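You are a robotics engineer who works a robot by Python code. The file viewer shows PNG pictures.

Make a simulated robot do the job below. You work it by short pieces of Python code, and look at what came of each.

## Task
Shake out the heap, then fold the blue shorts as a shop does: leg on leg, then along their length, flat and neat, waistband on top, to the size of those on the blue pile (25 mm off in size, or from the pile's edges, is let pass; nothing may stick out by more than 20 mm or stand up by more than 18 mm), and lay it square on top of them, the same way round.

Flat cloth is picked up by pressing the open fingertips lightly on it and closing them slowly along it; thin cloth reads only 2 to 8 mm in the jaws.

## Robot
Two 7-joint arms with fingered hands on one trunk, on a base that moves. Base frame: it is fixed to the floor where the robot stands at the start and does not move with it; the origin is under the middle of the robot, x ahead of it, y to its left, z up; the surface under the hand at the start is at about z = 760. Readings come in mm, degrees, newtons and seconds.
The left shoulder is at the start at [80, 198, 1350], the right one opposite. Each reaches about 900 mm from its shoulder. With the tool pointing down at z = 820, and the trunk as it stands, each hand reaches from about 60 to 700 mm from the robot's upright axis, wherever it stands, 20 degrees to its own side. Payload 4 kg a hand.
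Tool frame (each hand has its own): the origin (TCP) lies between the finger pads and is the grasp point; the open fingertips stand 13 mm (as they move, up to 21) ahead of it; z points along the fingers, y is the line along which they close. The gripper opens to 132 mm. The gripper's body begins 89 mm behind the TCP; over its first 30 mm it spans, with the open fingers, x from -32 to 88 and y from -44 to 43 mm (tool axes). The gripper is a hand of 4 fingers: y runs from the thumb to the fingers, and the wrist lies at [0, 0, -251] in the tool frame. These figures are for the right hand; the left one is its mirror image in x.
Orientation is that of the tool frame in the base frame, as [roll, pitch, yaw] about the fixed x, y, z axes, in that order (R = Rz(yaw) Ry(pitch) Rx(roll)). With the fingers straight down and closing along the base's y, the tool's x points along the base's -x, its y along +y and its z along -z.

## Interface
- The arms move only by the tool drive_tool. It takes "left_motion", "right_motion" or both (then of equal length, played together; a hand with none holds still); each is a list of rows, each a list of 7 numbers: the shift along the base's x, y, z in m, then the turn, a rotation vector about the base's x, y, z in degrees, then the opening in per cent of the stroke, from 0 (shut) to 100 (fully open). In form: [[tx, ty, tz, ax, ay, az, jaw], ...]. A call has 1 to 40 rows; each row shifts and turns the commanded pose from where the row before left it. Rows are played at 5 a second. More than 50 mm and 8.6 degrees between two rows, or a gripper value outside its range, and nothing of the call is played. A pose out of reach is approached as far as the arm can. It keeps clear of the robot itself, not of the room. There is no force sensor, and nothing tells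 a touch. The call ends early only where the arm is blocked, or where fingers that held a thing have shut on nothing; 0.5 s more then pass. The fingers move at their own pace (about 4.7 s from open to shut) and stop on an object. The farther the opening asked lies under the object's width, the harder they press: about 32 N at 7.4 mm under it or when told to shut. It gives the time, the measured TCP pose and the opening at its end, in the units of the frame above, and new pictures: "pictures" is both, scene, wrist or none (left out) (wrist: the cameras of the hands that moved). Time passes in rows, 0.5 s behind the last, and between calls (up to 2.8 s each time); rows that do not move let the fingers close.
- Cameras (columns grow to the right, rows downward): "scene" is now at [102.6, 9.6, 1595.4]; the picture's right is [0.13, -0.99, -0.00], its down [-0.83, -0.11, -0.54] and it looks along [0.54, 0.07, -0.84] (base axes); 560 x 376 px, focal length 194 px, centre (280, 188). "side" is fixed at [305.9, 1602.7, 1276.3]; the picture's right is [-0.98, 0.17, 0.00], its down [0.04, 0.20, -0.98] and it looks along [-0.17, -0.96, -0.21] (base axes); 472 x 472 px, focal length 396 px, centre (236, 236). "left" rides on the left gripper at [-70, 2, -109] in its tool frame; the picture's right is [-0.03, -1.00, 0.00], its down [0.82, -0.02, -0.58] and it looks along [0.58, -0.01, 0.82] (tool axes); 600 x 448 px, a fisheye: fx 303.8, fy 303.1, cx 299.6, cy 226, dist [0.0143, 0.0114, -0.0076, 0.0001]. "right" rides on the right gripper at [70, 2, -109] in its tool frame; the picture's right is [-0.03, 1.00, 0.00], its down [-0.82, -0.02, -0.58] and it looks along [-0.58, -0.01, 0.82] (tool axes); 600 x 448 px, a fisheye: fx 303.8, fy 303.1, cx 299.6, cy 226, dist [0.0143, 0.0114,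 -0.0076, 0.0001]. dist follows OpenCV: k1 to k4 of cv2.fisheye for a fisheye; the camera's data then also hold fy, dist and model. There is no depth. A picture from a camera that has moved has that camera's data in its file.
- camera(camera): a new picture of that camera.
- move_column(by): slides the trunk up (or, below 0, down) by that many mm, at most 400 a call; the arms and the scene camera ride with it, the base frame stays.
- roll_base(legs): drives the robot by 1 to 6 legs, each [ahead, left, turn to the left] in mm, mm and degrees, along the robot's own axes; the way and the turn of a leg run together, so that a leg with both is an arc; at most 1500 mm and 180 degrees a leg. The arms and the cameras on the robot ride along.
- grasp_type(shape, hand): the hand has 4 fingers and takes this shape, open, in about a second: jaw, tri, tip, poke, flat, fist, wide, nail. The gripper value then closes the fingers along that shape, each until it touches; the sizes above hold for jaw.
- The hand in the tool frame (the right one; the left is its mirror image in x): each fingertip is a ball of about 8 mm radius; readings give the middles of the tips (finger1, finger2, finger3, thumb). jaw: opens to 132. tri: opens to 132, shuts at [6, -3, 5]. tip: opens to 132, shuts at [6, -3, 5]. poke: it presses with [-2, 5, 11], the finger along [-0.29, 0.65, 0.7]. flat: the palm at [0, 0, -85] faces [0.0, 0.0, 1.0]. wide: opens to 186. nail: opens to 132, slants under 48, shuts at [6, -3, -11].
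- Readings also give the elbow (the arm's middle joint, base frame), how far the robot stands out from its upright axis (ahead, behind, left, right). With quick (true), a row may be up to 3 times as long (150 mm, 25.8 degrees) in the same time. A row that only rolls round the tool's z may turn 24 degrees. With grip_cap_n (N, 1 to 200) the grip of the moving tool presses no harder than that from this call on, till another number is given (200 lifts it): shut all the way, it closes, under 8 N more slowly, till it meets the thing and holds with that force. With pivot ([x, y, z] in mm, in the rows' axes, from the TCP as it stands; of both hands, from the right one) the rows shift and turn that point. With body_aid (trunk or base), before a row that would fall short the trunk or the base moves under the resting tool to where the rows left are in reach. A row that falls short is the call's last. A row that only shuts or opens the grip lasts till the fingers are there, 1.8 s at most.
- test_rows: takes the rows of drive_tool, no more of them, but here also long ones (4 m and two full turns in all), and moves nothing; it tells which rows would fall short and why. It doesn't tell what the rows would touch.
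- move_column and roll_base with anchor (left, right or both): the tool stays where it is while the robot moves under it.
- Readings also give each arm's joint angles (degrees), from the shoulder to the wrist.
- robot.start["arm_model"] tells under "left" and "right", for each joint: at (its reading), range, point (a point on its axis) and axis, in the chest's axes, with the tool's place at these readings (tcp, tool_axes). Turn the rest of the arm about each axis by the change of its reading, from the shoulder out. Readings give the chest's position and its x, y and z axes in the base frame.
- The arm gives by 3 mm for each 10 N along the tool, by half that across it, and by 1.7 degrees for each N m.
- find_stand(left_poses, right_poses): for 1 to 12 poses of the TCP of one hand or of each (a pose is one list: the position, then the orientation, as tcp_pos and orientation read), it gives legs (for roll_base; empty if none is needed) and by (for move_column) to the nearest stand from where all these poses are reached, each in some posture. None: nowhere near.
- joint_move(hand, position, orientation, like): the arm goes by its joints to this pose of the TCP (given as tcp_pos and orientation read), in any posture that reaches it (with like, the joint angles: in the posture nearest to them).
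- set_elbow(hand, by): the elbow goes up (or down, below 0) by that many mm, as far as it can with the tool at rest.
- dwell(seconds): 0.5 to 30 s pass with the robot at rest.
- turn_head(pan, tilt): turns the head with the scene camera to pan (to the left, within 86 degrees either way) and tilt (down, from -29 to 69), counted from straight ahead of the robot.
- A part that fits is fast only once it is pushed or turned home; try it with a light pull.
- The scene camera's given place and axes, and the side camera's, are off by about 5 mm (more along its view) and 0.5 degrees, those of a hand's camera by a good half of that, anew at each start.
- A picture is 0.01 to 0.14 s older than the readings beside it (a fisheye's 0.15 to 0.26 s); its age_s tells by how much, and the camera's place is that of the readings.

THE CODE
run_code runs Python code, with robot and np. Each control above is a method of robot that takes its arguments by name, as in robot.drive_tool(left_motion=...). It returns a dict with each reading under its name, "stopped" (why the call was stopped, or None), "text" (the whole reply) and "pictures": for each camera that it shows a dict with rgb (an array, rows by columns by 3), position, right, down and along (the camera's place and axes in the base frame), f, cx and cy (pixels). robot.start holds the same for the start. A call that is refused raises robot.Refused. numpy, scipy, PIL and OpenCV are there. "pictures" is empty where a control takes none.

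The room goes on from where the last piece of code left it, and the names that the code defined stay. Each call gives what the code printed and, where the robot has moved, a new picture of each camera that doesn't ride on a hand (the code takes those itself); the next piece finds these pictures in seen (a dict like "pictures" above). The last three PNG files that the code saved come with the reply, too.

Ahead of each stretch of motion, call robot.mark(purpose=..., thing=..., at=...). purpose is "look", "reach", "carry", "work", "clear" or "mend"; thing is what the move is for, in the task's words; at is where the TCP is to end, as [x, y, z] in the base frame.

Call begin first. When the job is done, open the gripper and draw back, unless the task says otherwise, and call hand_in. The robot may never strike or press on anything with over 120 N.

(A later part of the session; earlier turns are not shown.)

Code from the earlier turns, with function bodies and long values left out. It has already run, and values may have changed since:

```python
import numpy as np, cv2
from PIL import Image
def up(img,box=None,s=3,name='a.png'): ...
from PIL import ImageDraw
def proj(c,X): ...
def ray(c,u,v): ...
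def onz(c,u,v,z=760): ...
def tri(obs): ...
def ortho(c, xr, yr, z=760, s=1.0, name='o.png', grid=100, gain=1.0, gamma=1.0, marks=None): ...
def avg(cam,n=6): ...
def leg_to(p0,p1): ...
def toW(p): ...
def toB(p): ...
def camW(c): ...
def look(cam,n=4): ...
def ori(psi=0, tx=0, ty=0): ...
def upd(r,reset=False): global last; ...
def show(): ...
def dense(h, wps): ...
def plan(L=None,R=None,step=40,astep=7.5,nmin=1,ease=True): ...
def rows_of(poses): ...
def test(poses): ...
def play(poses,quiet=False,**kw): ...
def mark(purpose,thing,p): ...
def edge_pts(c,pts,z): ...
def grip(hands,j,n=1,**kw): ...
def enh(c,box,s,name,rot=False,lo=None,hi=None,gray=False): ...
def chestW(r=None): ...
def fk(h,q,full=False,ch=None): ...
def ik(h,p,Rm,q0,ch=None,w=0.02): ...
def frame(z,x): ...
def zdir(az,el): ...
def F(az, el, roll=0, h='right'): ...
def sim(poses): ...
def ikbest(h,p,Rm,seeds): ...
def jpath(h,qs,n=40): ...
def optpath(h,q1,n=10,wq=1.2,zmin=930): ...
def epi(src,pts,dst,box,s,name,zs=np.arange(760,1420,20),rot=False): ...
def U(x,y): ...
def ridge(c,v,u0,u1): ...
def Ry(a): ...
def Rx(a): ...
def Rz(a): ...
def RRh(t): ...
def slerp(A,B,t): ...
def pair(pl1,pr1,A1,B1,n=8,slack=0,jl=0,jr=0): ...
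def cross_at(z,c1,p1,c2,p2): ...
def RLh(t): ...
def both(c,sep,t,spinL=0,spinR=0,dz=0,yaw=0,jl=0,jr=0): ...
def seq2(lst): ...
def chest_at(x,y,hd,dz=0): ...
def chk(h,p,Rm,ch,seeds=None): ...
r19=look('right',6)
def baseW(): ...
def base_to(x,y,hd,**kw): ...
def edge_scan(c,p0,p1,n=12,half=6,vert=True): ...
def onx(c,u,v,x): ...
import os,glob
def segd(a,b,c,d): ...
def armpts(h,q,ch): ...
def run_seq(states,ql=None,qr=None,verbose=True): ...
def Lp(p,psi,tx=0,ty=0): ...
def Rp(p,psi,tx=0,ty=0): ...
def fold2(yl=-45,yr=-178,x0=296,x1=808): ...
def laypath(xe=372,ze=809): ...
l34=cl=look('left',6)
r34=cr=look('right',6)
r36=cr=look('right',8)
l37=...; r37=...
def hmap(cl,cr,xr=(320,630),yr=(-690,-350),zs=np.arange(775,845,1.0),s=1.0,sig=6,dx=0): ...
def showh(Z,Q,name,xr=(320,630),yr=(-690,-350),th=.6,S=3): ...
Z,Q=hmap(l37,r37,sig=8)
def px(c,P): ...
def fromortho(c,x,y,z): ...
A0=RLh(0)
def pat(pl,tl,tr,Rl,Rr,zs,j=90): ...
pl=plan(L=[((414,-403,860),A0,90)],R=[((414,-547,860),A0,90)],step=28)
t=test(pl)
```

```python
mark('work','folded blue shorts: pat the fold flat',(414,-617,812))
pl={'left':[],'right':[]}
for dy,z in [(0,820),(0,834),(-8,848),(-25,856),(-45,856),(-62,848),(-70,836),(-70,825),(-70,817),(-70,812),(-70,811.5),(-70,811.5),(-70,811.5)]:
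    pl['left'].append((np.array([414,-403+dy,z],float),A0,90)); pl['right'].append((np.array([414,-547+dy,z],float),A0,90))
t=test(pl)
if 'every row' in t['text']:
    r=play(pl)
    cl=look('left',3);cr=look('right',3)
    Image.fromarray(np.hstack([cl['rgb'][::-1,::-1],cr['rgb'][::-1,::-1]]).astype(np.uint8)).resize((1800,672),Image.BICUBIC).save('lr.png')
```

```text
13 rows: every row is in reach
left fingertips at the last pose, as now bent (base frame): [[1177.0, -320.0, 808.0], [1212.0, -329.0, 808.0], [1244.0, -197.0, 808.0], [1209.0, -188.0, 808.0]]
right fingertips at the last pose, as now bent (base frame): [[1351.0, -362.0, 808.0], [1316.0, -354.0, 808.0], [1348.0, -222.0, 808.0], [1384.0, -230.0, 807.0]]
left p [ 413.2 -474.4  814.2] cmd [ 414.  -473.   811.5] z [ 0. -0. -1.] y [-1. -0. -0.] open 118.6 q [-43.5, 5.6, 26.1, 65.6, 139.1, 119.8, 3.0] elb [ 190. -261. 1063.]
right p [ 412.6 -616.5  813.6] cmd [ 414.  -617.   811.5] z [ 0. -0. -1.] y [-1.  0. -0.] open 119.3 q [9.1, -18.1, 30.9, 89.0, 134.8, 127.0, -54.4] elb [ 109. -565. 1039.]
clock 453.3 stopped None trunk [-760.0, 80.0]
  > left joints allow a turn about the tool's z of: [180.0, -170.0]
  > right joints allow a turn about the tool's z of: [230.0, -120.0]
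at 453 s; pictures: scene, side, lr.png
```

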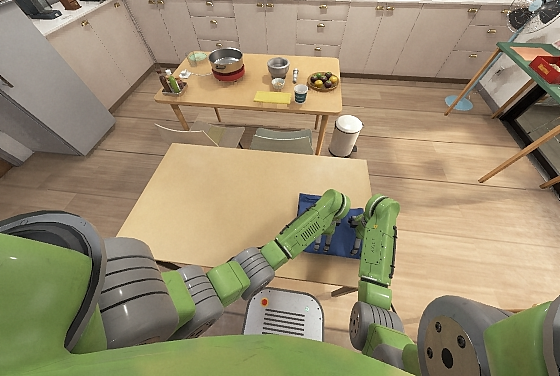

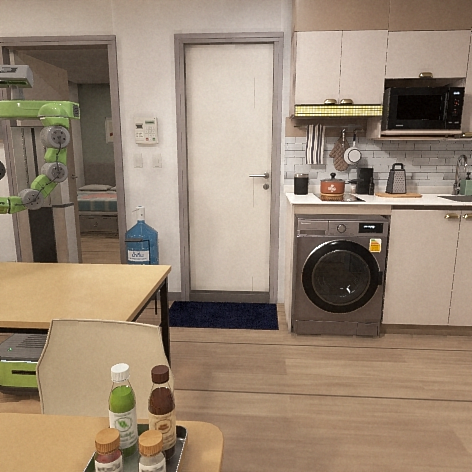

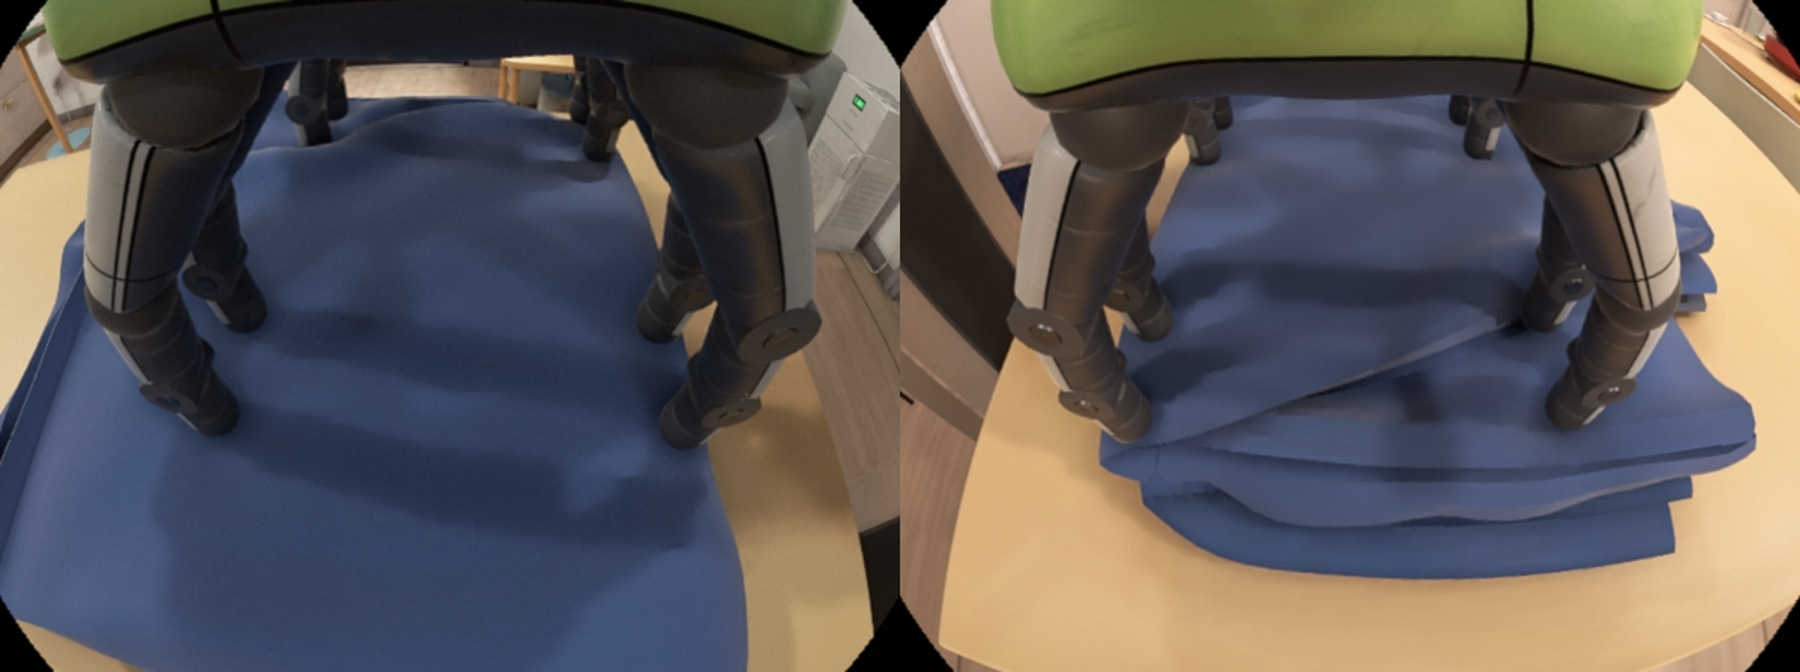

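```python
mark('work','folded blue shorts: pat the hem and waistband corners flat',(496,-538,812))
B=RLh(-3.5)
Rw=[(414,-617,820,0),(416,-618,836,-1),(428,-623,850,-2),(450,-629,854,-3.5),(463,-633,845,-3.5),(465,-633,830,-3.5),(465,-633,819,-3.5),(465,-633,812,-3.5),(465,-633,810.5,-3.5),(465,-633,810.5,-3.5),(465,-633,810.5,-3.5),
    (465,-633,820,-3.5),(467,-628,840,-3.5),(475,-603,856,-3.5),(487,-570,858,-3.5),(495,-545,848,-3.5),(496,-540,832,-3.5),(496,-540,820,-3.5),(496,-540,813,-3.5),(496,-540,811,-3.5),(496,-540,811,-3.5),(496,-540,811,-3.5)]
pl={'right':[(np.array(w[:3],float),RLh(w[3]),90) for w in Rw]}
Lp_=plan(L=[((414,-473,850),A0,90),((450,-385,960),RLh(5),90)],step=20)['left']
pl['left']=Lp_+[Lp_[-1]]*(len(Rw)-len(Lp_))
t=test(pl)
if 'every row' in t['text']:
    r=play(pl)
    cl=look('left',3);cr=look('right',3)
    Image.fromarray(np.hstack([cl['rgb'][::-1,::-1],cr['rgb'][::-1,::-1]]).astype(np.uint8)).resize((1800,672),Image.BICUBIC).save('lr.png')
```

```text
22 rows: every row is in reach
left fingertips at the last pose, as now bent (base frame): [[1100.0, -264.0, 950.0], [1135.0, -272.0, 950.0], [1167.0, -141.0, 963.0], [1132.0, -132.0, 962.0]]
right fingertips at the last pose, as now bent (base frame): [[1295.0, -265.0, 811.0], [1260.0, -256.0, 811.0], [1292.0, -124.0, 802.0], [1328.0, -134.0, 803.0]]
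left p [ 449.2 -385.6  961.1] cmd [ 450. -385.  960.] z [ 0.08 -0.   -1.  ] y [-1.    0.   -0.08] open 119.3 q [-32.7, -11.6, 58.2, 71.5, 114.5, 151.0, -30.9] elb [ 187. -228. 1100.]
right p [ 495.9 -539.1  814.4] cmd [ 496. -540.  811.] z [-0.05 -0.   -1.  ] y [-1.    0.    0.05] open 118.6 q [-3.6, 1.4, 25.3, 72.6, 134.3, 128.1, -42.3] elb [ 201. -555. 1052.]
clock 458.1 stopped None trunk [-760.0, 80.0]
  > left joints allow a turn about the tool's z of: [160.0, -210.0]
  > right joints allow a turn about the tool's z of: [220.0, -130.0]
at 458 s; pictures: scene, side, lr.png
```

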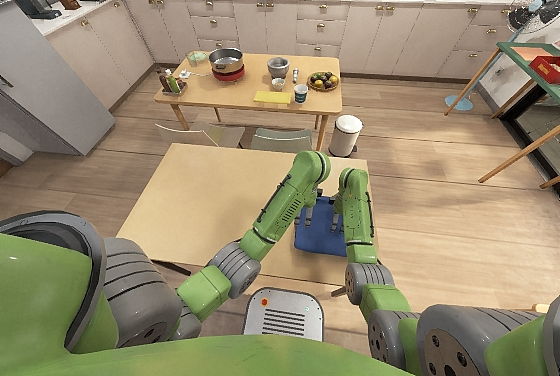

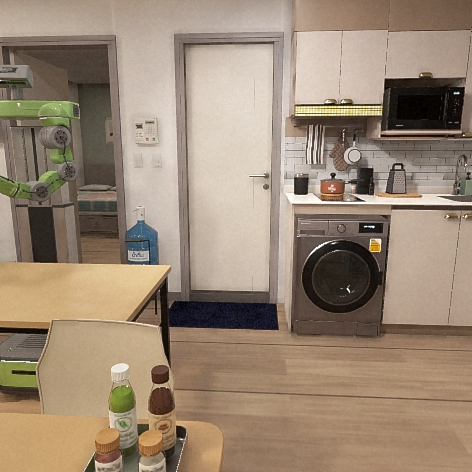

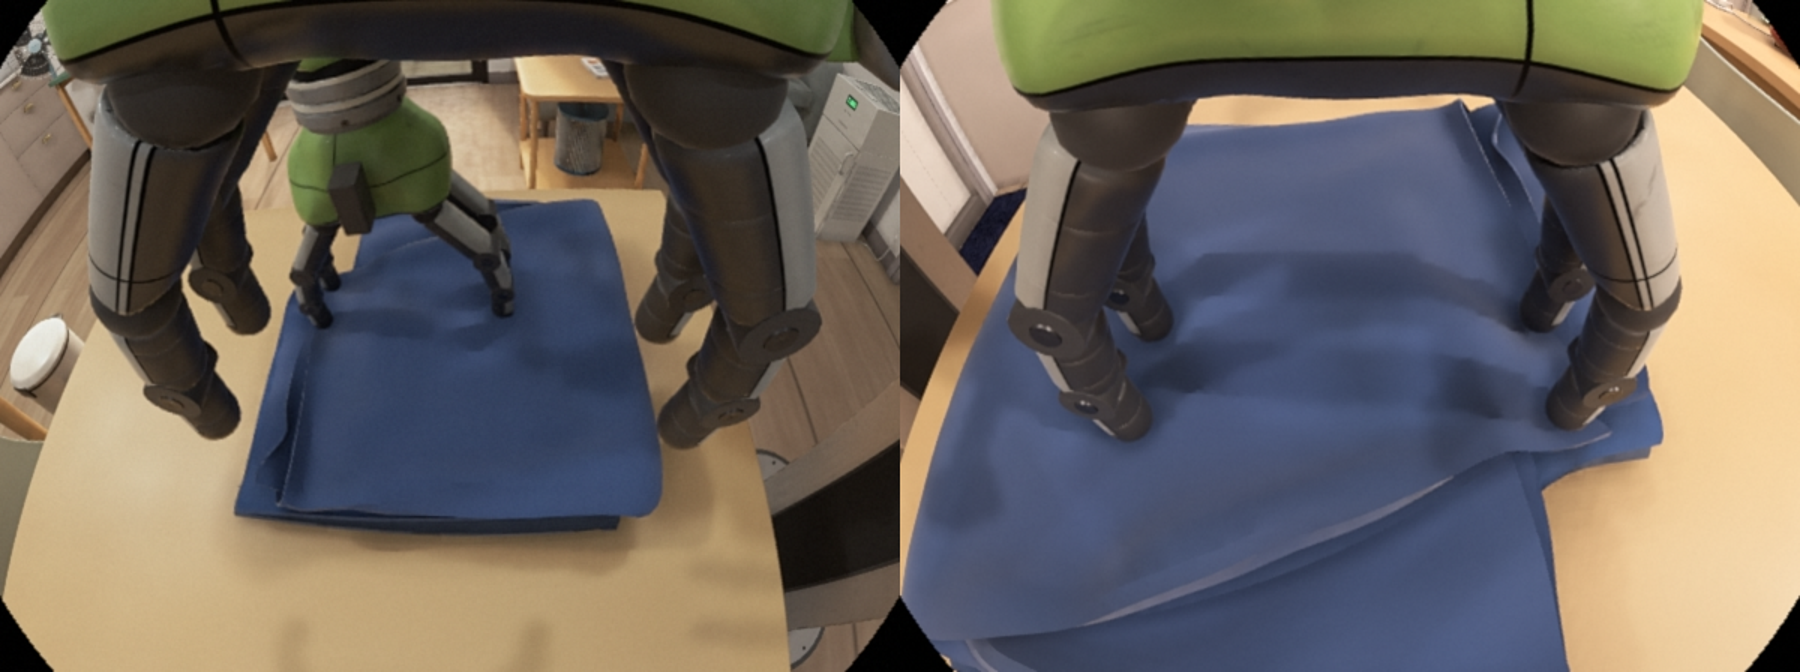

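```python
mark('clear','folded blue shorts on the pile',(450,-620,960))
pl=plan(R=[((496,-540,850),B,90),((450,-620,960),RLh(5),90)],step=22)
t=test(pl)
if 'every row' in t['text']:
    r=play(pl)
    l38=cl=look('left',10);r38=cr=look('right',10);s38=c=look('scene',6)
    Image.fromarray(np.hstack([cl['rgb'][::-1,::-1],cr['rgb'][::-1,::-1]]).astype(np.uint8)).resize((1800,672),Image.BICUBIC).save('lr.png')
    ortho(cl,(300,660),(-720,-330),805,2.6,'o1.png',50,gamma=.7)
    ortho(cr,(300,660),(-720,-330),805,2.6,'o2.png',50,gamma=.9)
    print(cl['position'],cr['position'])
```

```text
10 rows: every row is in reach
right fingertips at the last pose, as now bent (base frame): [[1362.0, -327.0, 950.0], [1327.0, -318.0, 950.0], [1359.0, -188.0, 962.0], [1394.0, -197.0, 962.0]]
left p [ 449.2 -385.8  961.1] cmd [ 450. -385.  960.] z [ 0.08 -0.   -1.  ] y [-1.    0.   -0.08] open 119.3 q [-32.7, -11.6, 58.2, 71.5, 114.5, 151.0, -30.9] elb [ 187. -228. 1100.]
right p [ 449.  -618.4  961.2] cmd [ 450. -620.  960.] z [ 0.09 -0.   -1.  ] y [-1.    0.   -0.09] open 118.6 q [9.1, -24.0, 60.3, 84.7, 113.6, 156.3, -76.1] elb [ 149. -572. 1086.]
clock 461.1 stopped None trunk [-760.0, 80.0]
  > right joints allow a turn about the tool's z of: [250.0, -100.0]
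[ 437.14341223 -315.85409154 1069.1       ] [ 437.82816444 -686.84699055 1068.6       ]
at 461 s; pictures: scene, side, lr.png, o1.png, o2.png
```

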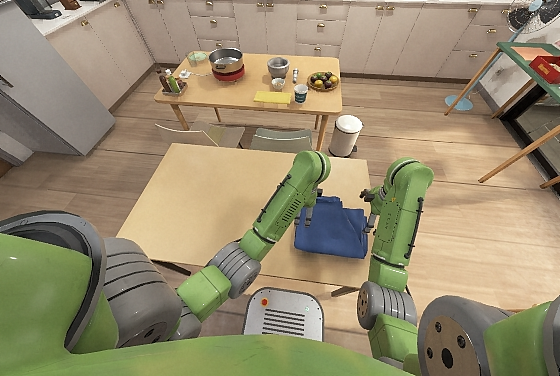

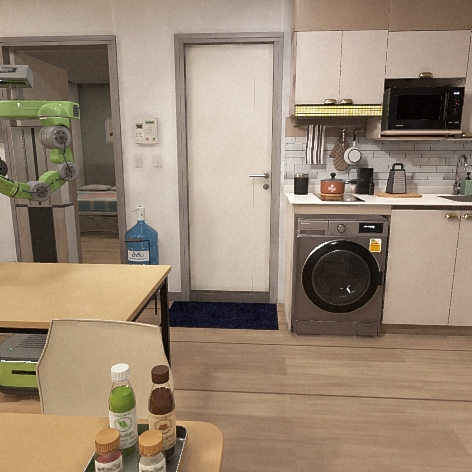

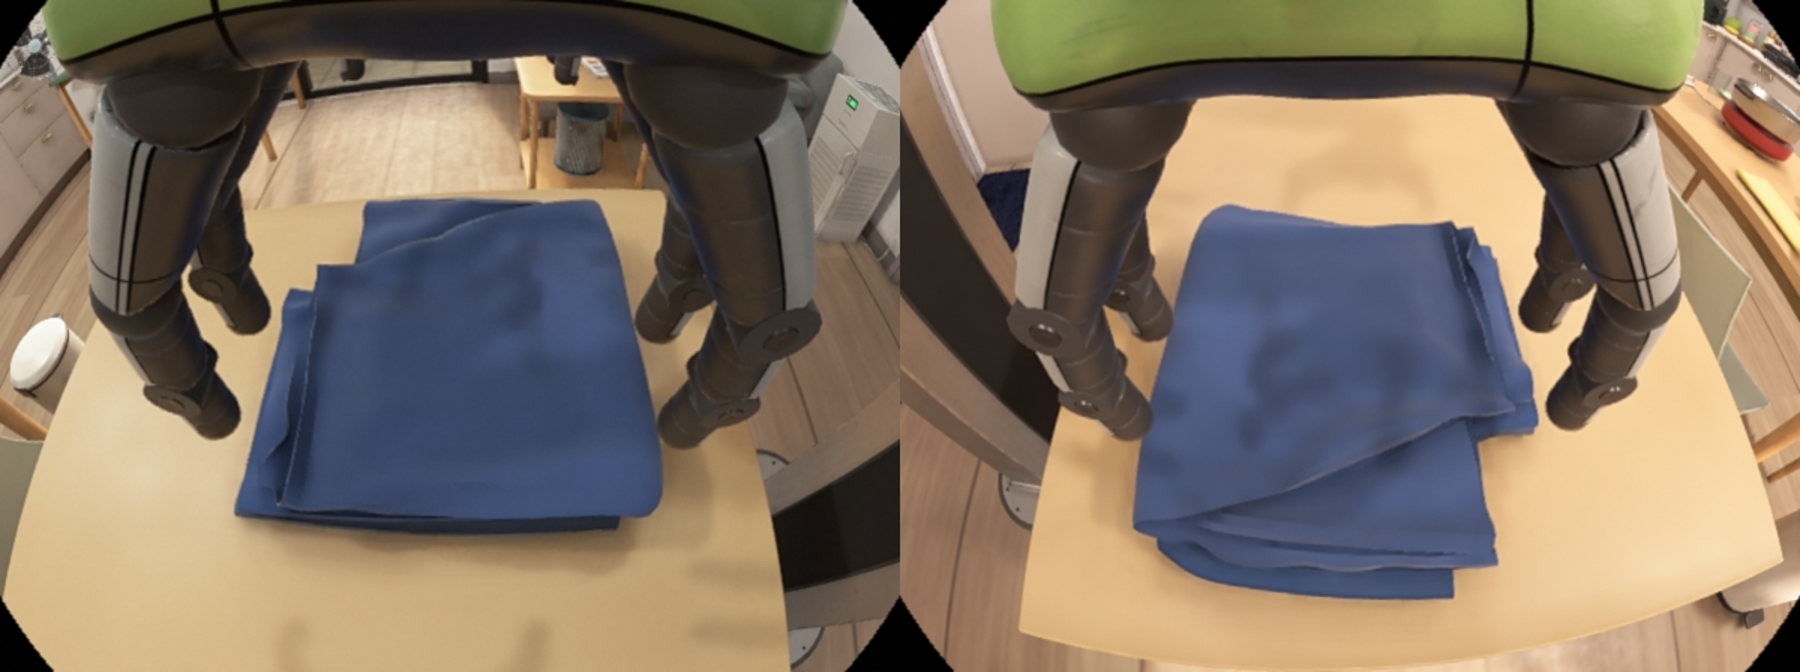

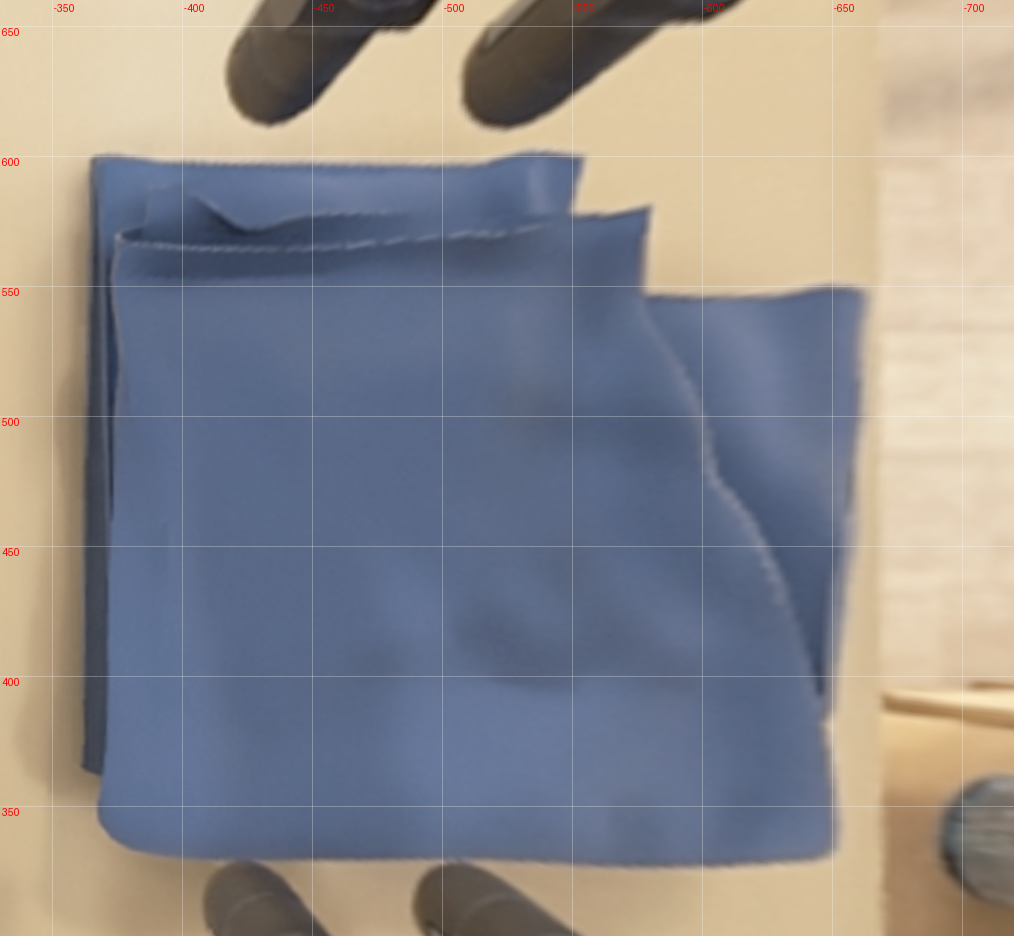

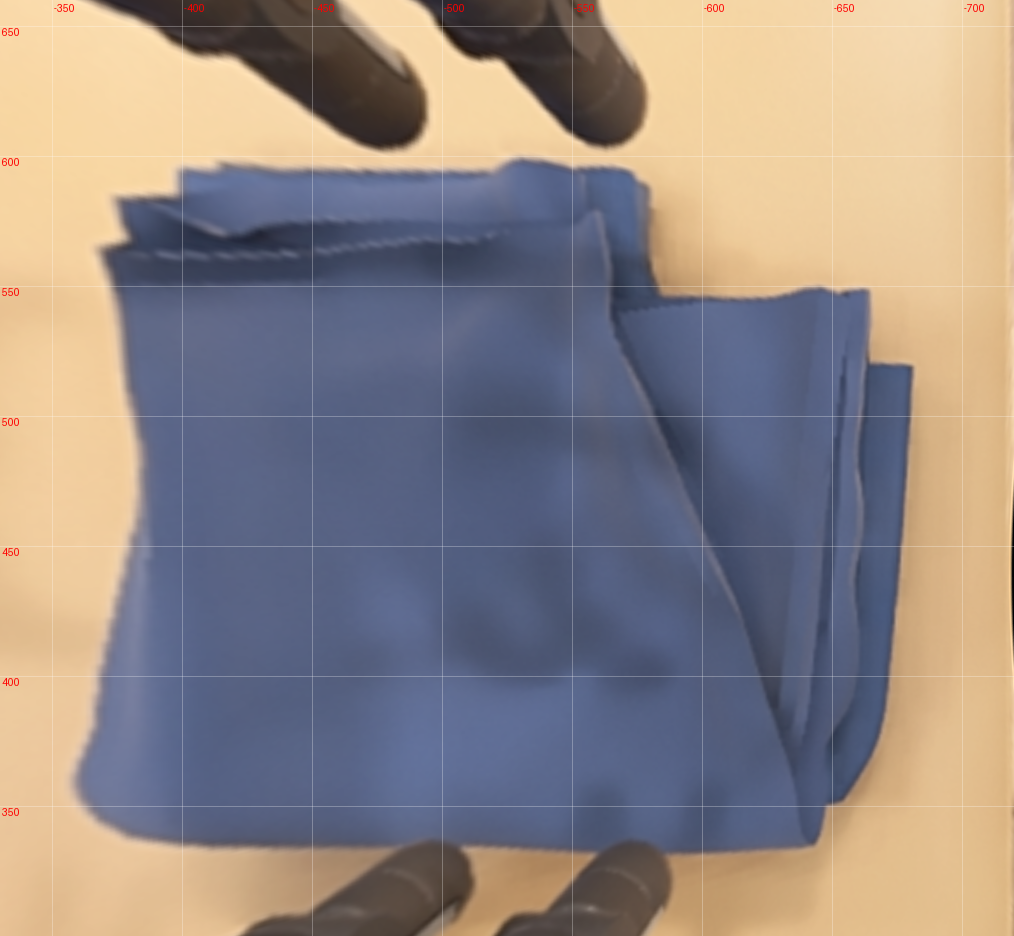

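```python
Z,Q=hmap(l38,r38,sig=8); showh(Z,Q,'h.png')
for nm,a,b in [('waist top R',(581,-580),(579,-561)),('waist top L',(570,-375),(565,-367)),('low waist R',(600,-554),(595,-555)),('hem corner',(548,-663),(548,-653)),('fold R',(333,-651),(337,-640)),('flare400',(400,-644),(402,-622)),('flare450',(450,-622),(451,-602))]:
    print(nm,tri([fromortho(l38,*a,805),fromortho(r38,*b,805)])[0].round())
enh(s38,(280,185,380,270),9,'sc.png',lo=10,hi=130)
```

```text
waist top R [ 573. -567.  818.]
waist top L [ 564. -373.  811.]
low waist R [ 598. -554.  804.]
hem corner [ 545. -654.  812.]
fold R [ 338. -641.  812.]
flare400 [ 403. -626.  820.]
flare450 [ 450. -606.  819.]
at 461 s; pictures: h.png, sc.png
```

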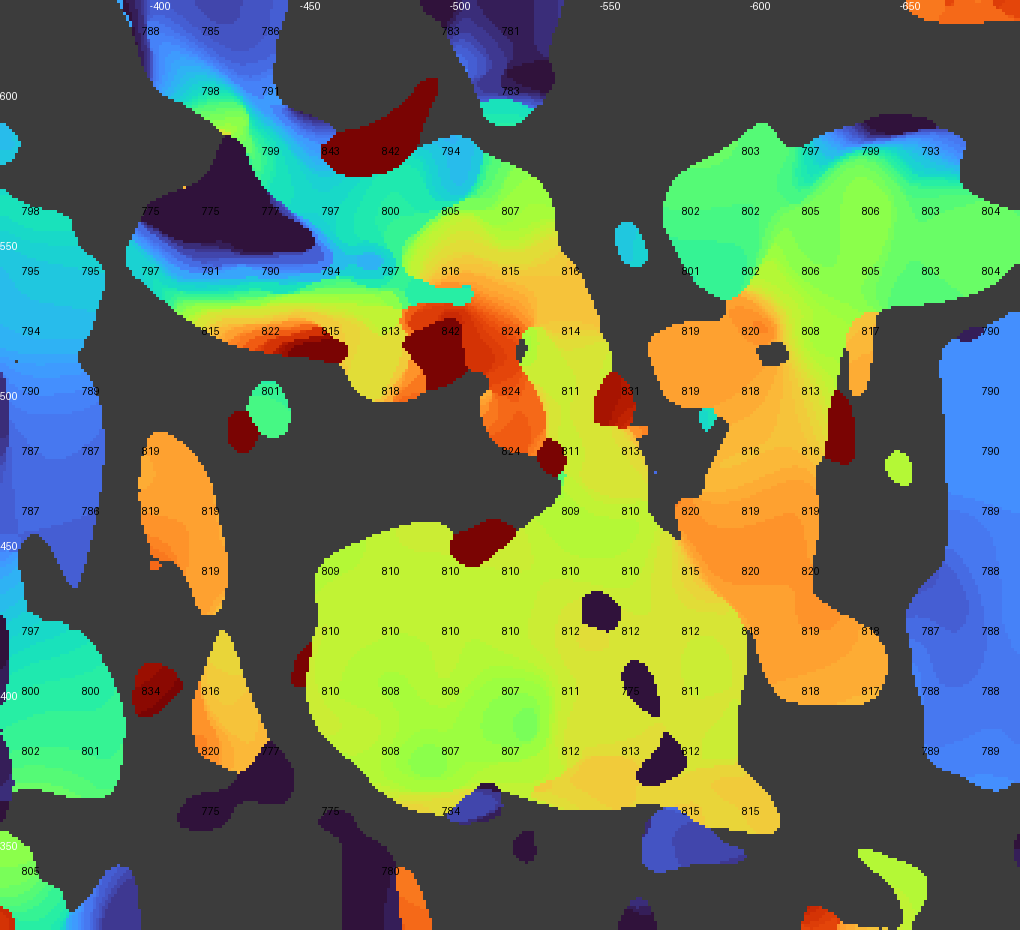

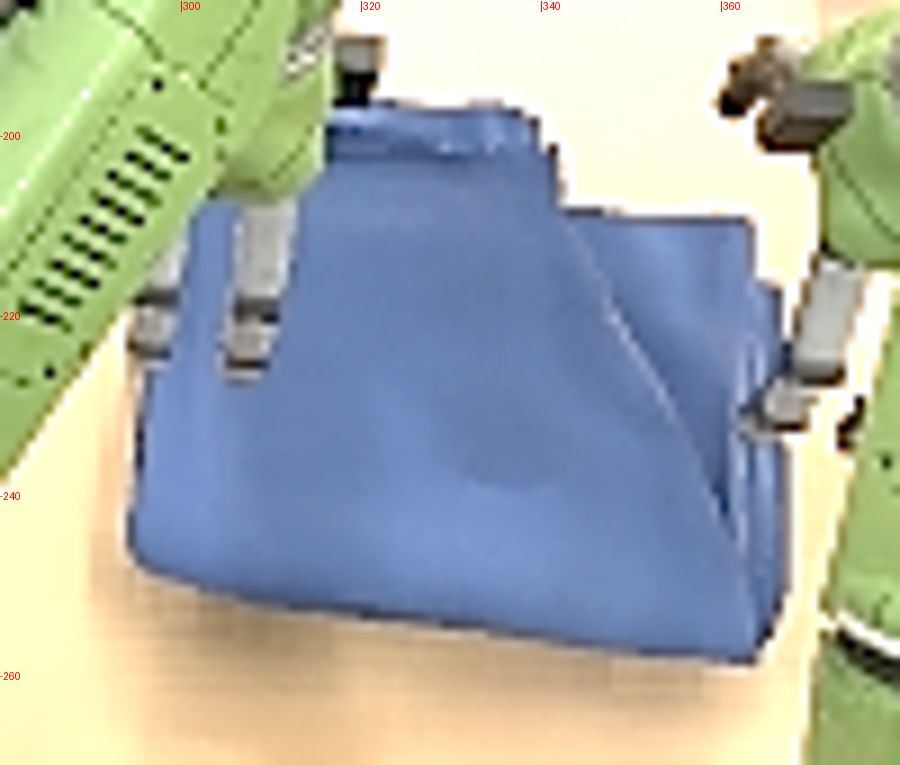

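```python
mark('mend','folded blue shorts: draw the waistband out to the far edge of the pile',(581,-540,806))
r=base_to(95,-352,0)
A=RLh(-9)
pl=plan(L=[((573,-412,852),A,33)],R=[((581,-540,852),A,33)],step=14,nmin=14)
t=test(pl)
if 'every row' in t['text']:
    r=play(pl)
    l39=cl=look('left',6);r39=cr=look('right',6)
    Image.fromarray(np.hstack([cl['rgb'][::-1,::-1],cr['rgb'][::-1,::-1]]).astype(np.uint8)).resize((1800,672),Image.BICUBIC).save('lr.png')
    ortho(cl,(500,650),(-490,-350),800,4.5,'a.png',50,gamma=.7);ortho(cr,(500,650),(-620,-480),800,4.5,'b.png',50,gamma=.9)
    Image.fromarray(np.hstack([np.array(Image.open('a.png')),np.array(Image.open('b.png'))])).save('o2.png'); os.remove('a.png');os.remove('b.png')
    print(cl['position'],cr['position'])
```

```text
leg [81.2 12.8  0. ] -> [  90.7 -353.    -0.4]
left p [ 533.6 -372.7  959.7] cmd [ 533.6 -372.7  959.7] z [ 0.08 -0.   -1.  ] y [-1.    0.   -0.08] open 119.3 q [-32.8, -11.7, 58.1, 71.7, 114.5, 150.8, -30.8] elb [ 267. -216. 1100.]
right p [ 533.  -605.6  959.9] cmd [ 533.  -605.6  959.9] z [ 0.08 -0.   -1.  ] y [-1.    0.   -0.08] open 118.6 q [9.0, -24.0, 60.3, 84.6, 113.6, 156.4, -76.2] elb [ 230. -560. 1087.]
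clock 462.9 stopped None trunk [-763.0, 77.0]
14 rows: every row is in reach
left fingertips at the last pose, as now bent (base frame): [[1155.0, -152.0, 859.0], [1190.0, -161.0, 859.0], [1221.0, -32.0, 837.0], [1186.0, -23.0, 837.0]]
right fingertips at the last pose, as now bent (base frame): [[1317.0, -183.0, 859.0], [1282.0, -174.0, 858.0], [1313.0, -45.0, 838.0], [1349.0, -53.0, 838.0]]
left p [ 570.4 -412.9  852.9] cmd [ 573. -412.  852.] z [-0.15 -0.   -0.99] y [-0.99  0.    0.15] open 35.3 q [-30.4, 18.0, 27.1, 51.9, 136.6, 131.4, -16.5] elb [ 341. -255. 1101.]
right p [ 578.3 -540.2  853.1] cmd [ 581. -540.  852.] z [-0.15  0.   -0.99] y [-0.99  0.    0.15] open 39.5 q [-1.6, 0.8, 39.1, 61.1, 125.2, 141.5, -53.6] elb [ 308. -547. 1080.]
clock 466.1 stopped None trunk [-763.0, 77.0]
  > left joints allow a turn about the tool's z of: [160.0, -190.0]
  > right joints allow a turn about the tool's z of: [230.0, -130.0]
[ 583.52690964 -342.95596762  960.6       ] [ 593.09842657 -608.95703165  960.1       ]
at 466 s; pictures: scene, side, lr.png, o2.png
```

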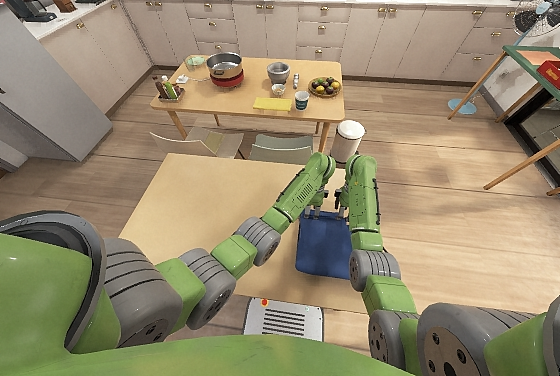

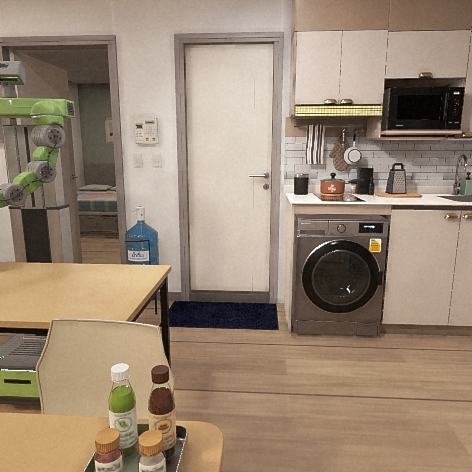

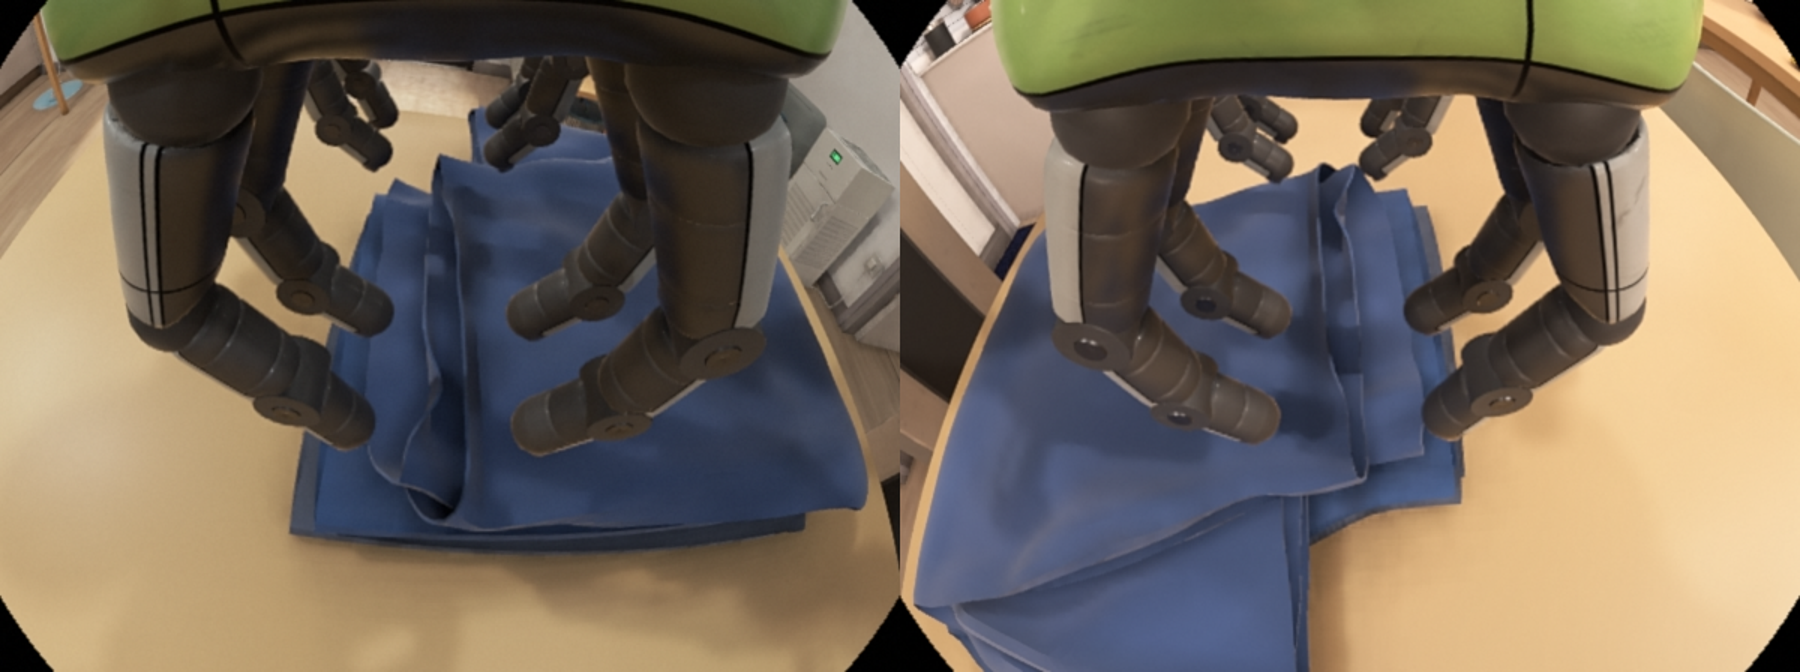

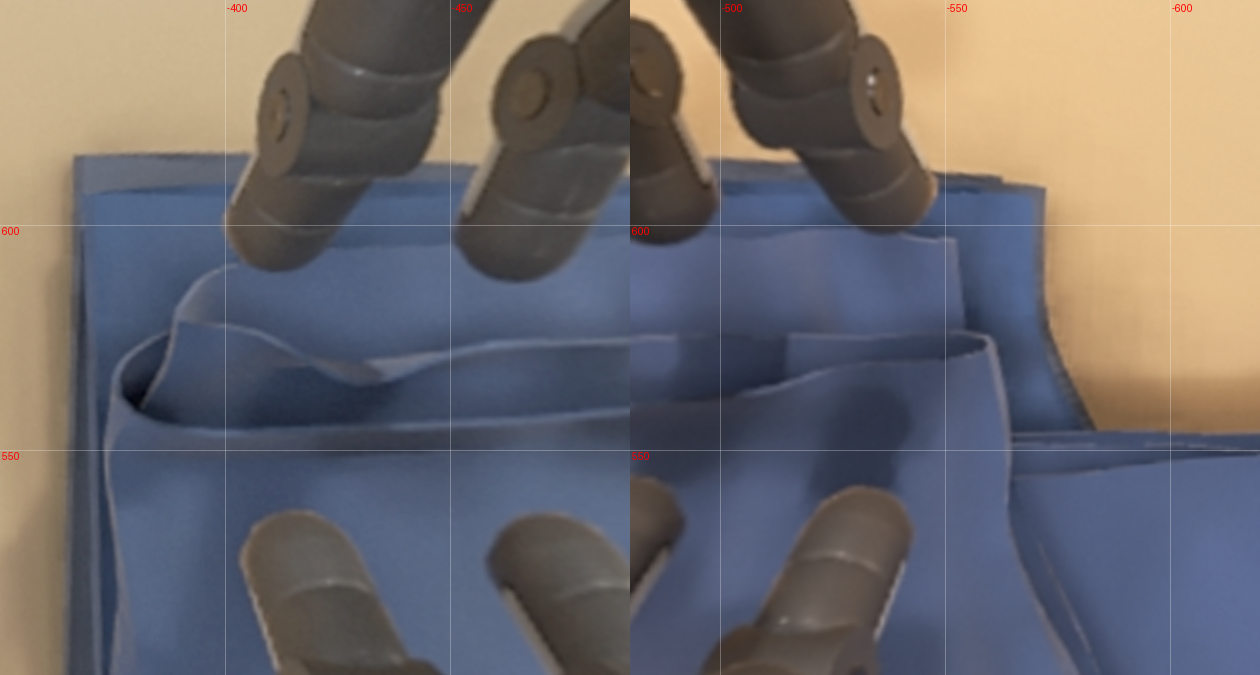

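```python
pl=plan(L=[((568,-412,830),A,27),((567,-412,818),A,27)],R=[((568,-538,830),A,27),((567,-538,818),A,27)],step=10)
for z,j in [(814,27),(812,27),(812,22),(811.5,17),(811.5,12),(811,7),(811,2),(811,0),(811,0)]:
    pl['left'].append((np.array([567,-412,z],float),A,j)); pl['right'].append((np.array([567,-538,z],float),A,j))
t=test(pl)
if 'every row' in t['text']:
    r=play(pl)
    l40=cl=look('left',4);r40=cr=look('right',4); s40=c=look('scene',4)
    Image.fromarray(np.hstack([cl['rgb'][::-1,::-1],cr['rgb'][::-1,::-1]]).astype(np.uint8)).resize((1800,672),Image.BICUBIC).save('lr.png')
    print([l for l in last['text'].split('\n') if 'tip' in l])
```

```text
14 rows: every row is in reach
left fingertips at the last pose, as now bent (base frame): [[1164.0, -116.0, 812.0], [1199.0, -124.0, 812.0], [1210.0, -79.0, 805.0], [1175.0, -69.0, 804.0]]
right fingertips at the last pose, as now bent (base frame): [[1322.0, -155.0, 812.0], [1287.0, -146.0, 812.0], [1298.0, -99.0, 805.0], [1334.0, -106.0, 804.0]]
left p [ 564.  -413.4  812.2] cmd [ 567. -412.  811.] z [-0.15 -0.   -0.99] y [-0.99  0.    0.15] open 15.4 q [-30.8, 19.6, 20.8, 50.9, 142.5, 122.0, -10.6] elb [ 337. -255. 1091.]
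right p [ 564.  -538.2  812.7] cmd [ 567. -538.  811.] z [-0.15  0.   -0.99] y [-0.99  0.    0.15] open 13.6 q [-1.9, 0.4, 32.5, 63.4, 131.6, 132.6, -47.0] elb [ 293. -546. 1065.]
clock 469.9 stopped None trunk [-763.0, 77.0]
  > left joints allow a turn about the tool's z of: [160.0, -180.0]
  > right joints allow a turn about the tool's z of: [220.0, -130.0]
['left_fingertips: [[-18.2, 5.6, 0.0], [17.1, 8.6, 0.5], [17.8, -8.1, 1.0], [-17.5, -9.0, 2.4]]', 'right_fingertips: [[18.0, 6.3, 1.8], [-17.9, 7.7, 1.5], [-18.2, -8.5, 1.5], [19.1, -9.2, 2.5]]']
at 470 s; pictures: scene, side, lr.png
```

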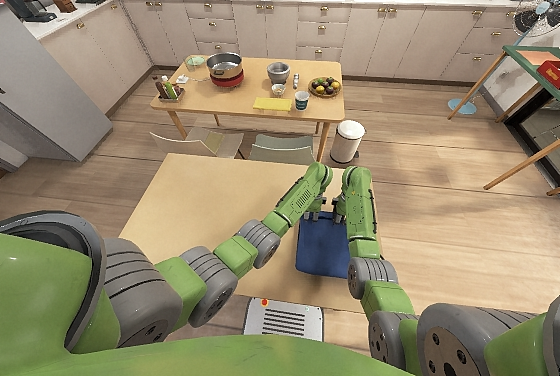

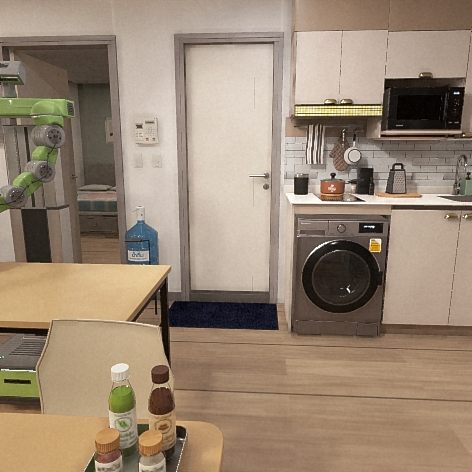

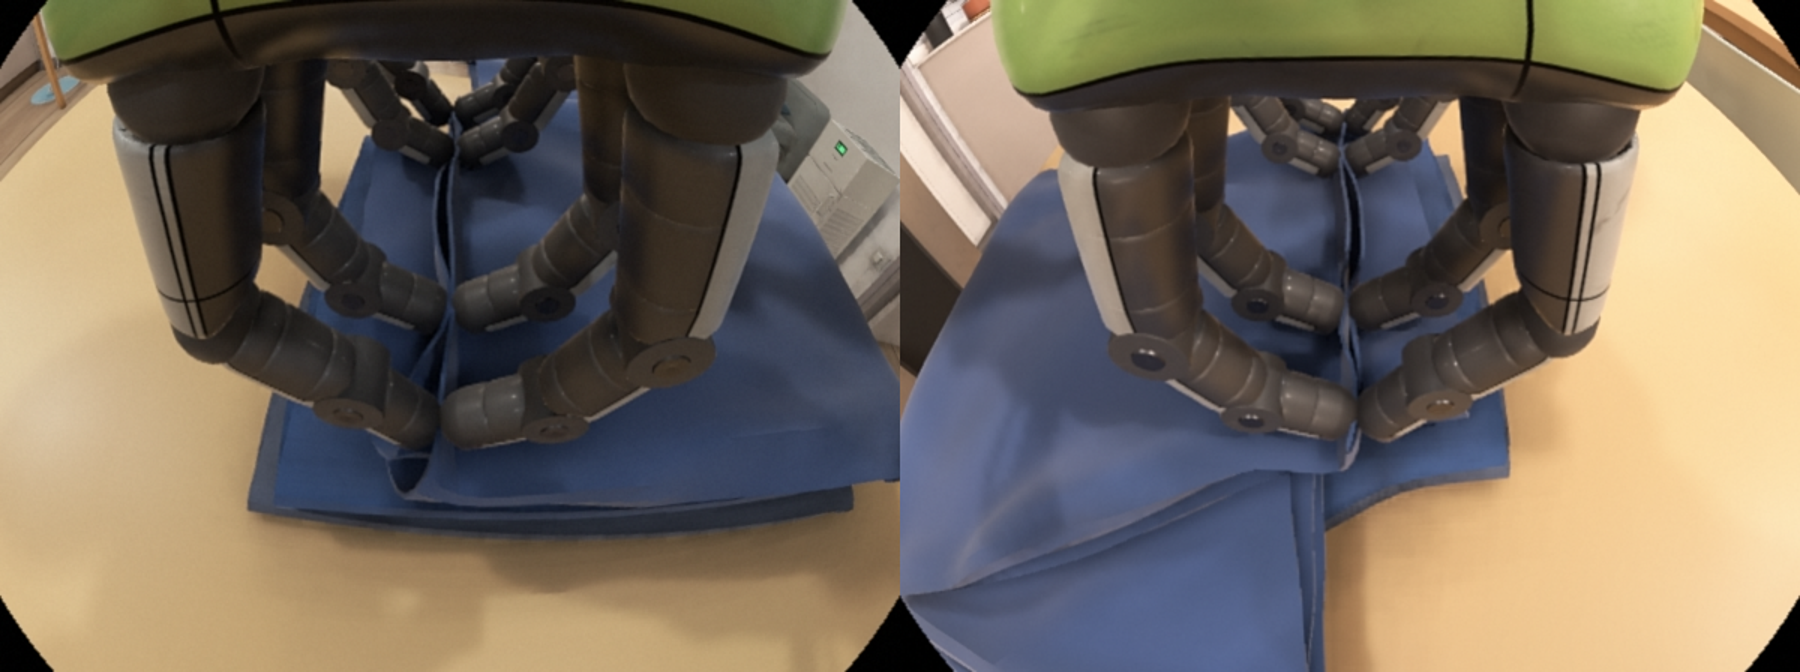

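```python
pl={'left':[],'right':[]}
for u,z in [(0,814),(.25,815),(.5,815),(.75,815),(1,814.5)]:
    pl['left'].append((np.array([567+18*u,-412,z],float),A,0)); pl['right'].append((np.array([567+15*u,-538,z],float),A,0))
t=test(pl)
if 'every row' in t['text']:
    r=play(pl)
    l41=cl=look('left',4);r41=cr=look('right',4); s41=c=look('scene',6)
    Image.fromarray(np.hstack([cl['rgb'][::-1,::-1],cr['rgb'][::-1,::-1]]).astype(np.uint8)).resize((1800,672),Image.BICUBIC).save('lr.png')
    ortho(s40,(300,660),(-720,-330),805,1.8,'a.png',50,gamma=.7);ortho(s41,(300,660),(-720,-330),805,1.8,'b.png',50,gamma=.7)
    Image.fromarray(np.hstack([np.array(Image.open('a.png')),np.array(Image.open('b.png'))])).save('o1.png')
    ortho(cl,(500,650),(-490,-350),797,4.5,'a.png',50,gamma=.7);ortho(cr,(500,650),(-620,-480),797,4.5,'b.png',50,gamma=.9)
    Image.fromarray(np.hstack([np.array(Image.open('a.png')),np.array(Image.open('b.png'))])).save('o2.png'); os.remove('a.png');os.remove('b.png')
```

```text
5 rows: every row is in reach
left fingertips at the last pose, as now bent (base frame): [[1173.0, -81.0, 817.0], [1207.0, -92.0, 816.0], [1211.0, -77.0, 814.0], [1176.0, -67.0, 812.0]]
right fingertips at the last pose, as now bent (base frame): [[1330.0, -122.0, 816.0], [1294.0, -116.0, 815.0], [1298.0, -100.0, 813.0], [1334.0, -108.0, 812.0]]
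left p [ 582.  -413.2  815.3] cmd [ 585.  -412.   814.5] z [-0.15 -0.   -0.99] y [-0.99  0.    0.15] open 14.7 q [-29.7, 24.2, 18.5, 47.2, 143.5, 120.1, -10.7] elb [ 354. -259. 1102.]
right p [ 578.8 -538.9  815.6] cmd [ 582.  -538.   814.5] z [-0.15  0.   -0.99] y [-0.99  0.    0.15] open 13.6 q [-1.7, 3.8, 31.3, 60.8, 132.0, 131.9, -46.7] elb [ 307. -546. 1070.]
clock 471.5 stopped None trunk [-763.0, 77.0]
  > left joints allow a turn about the tool's z of: [160.0, -180.0]
  > right joints allow a turn about the tool's z of: [220.0, -130.0]
at 472 s; pictures: scene, side, lr.png, o1.png, o2.png
```

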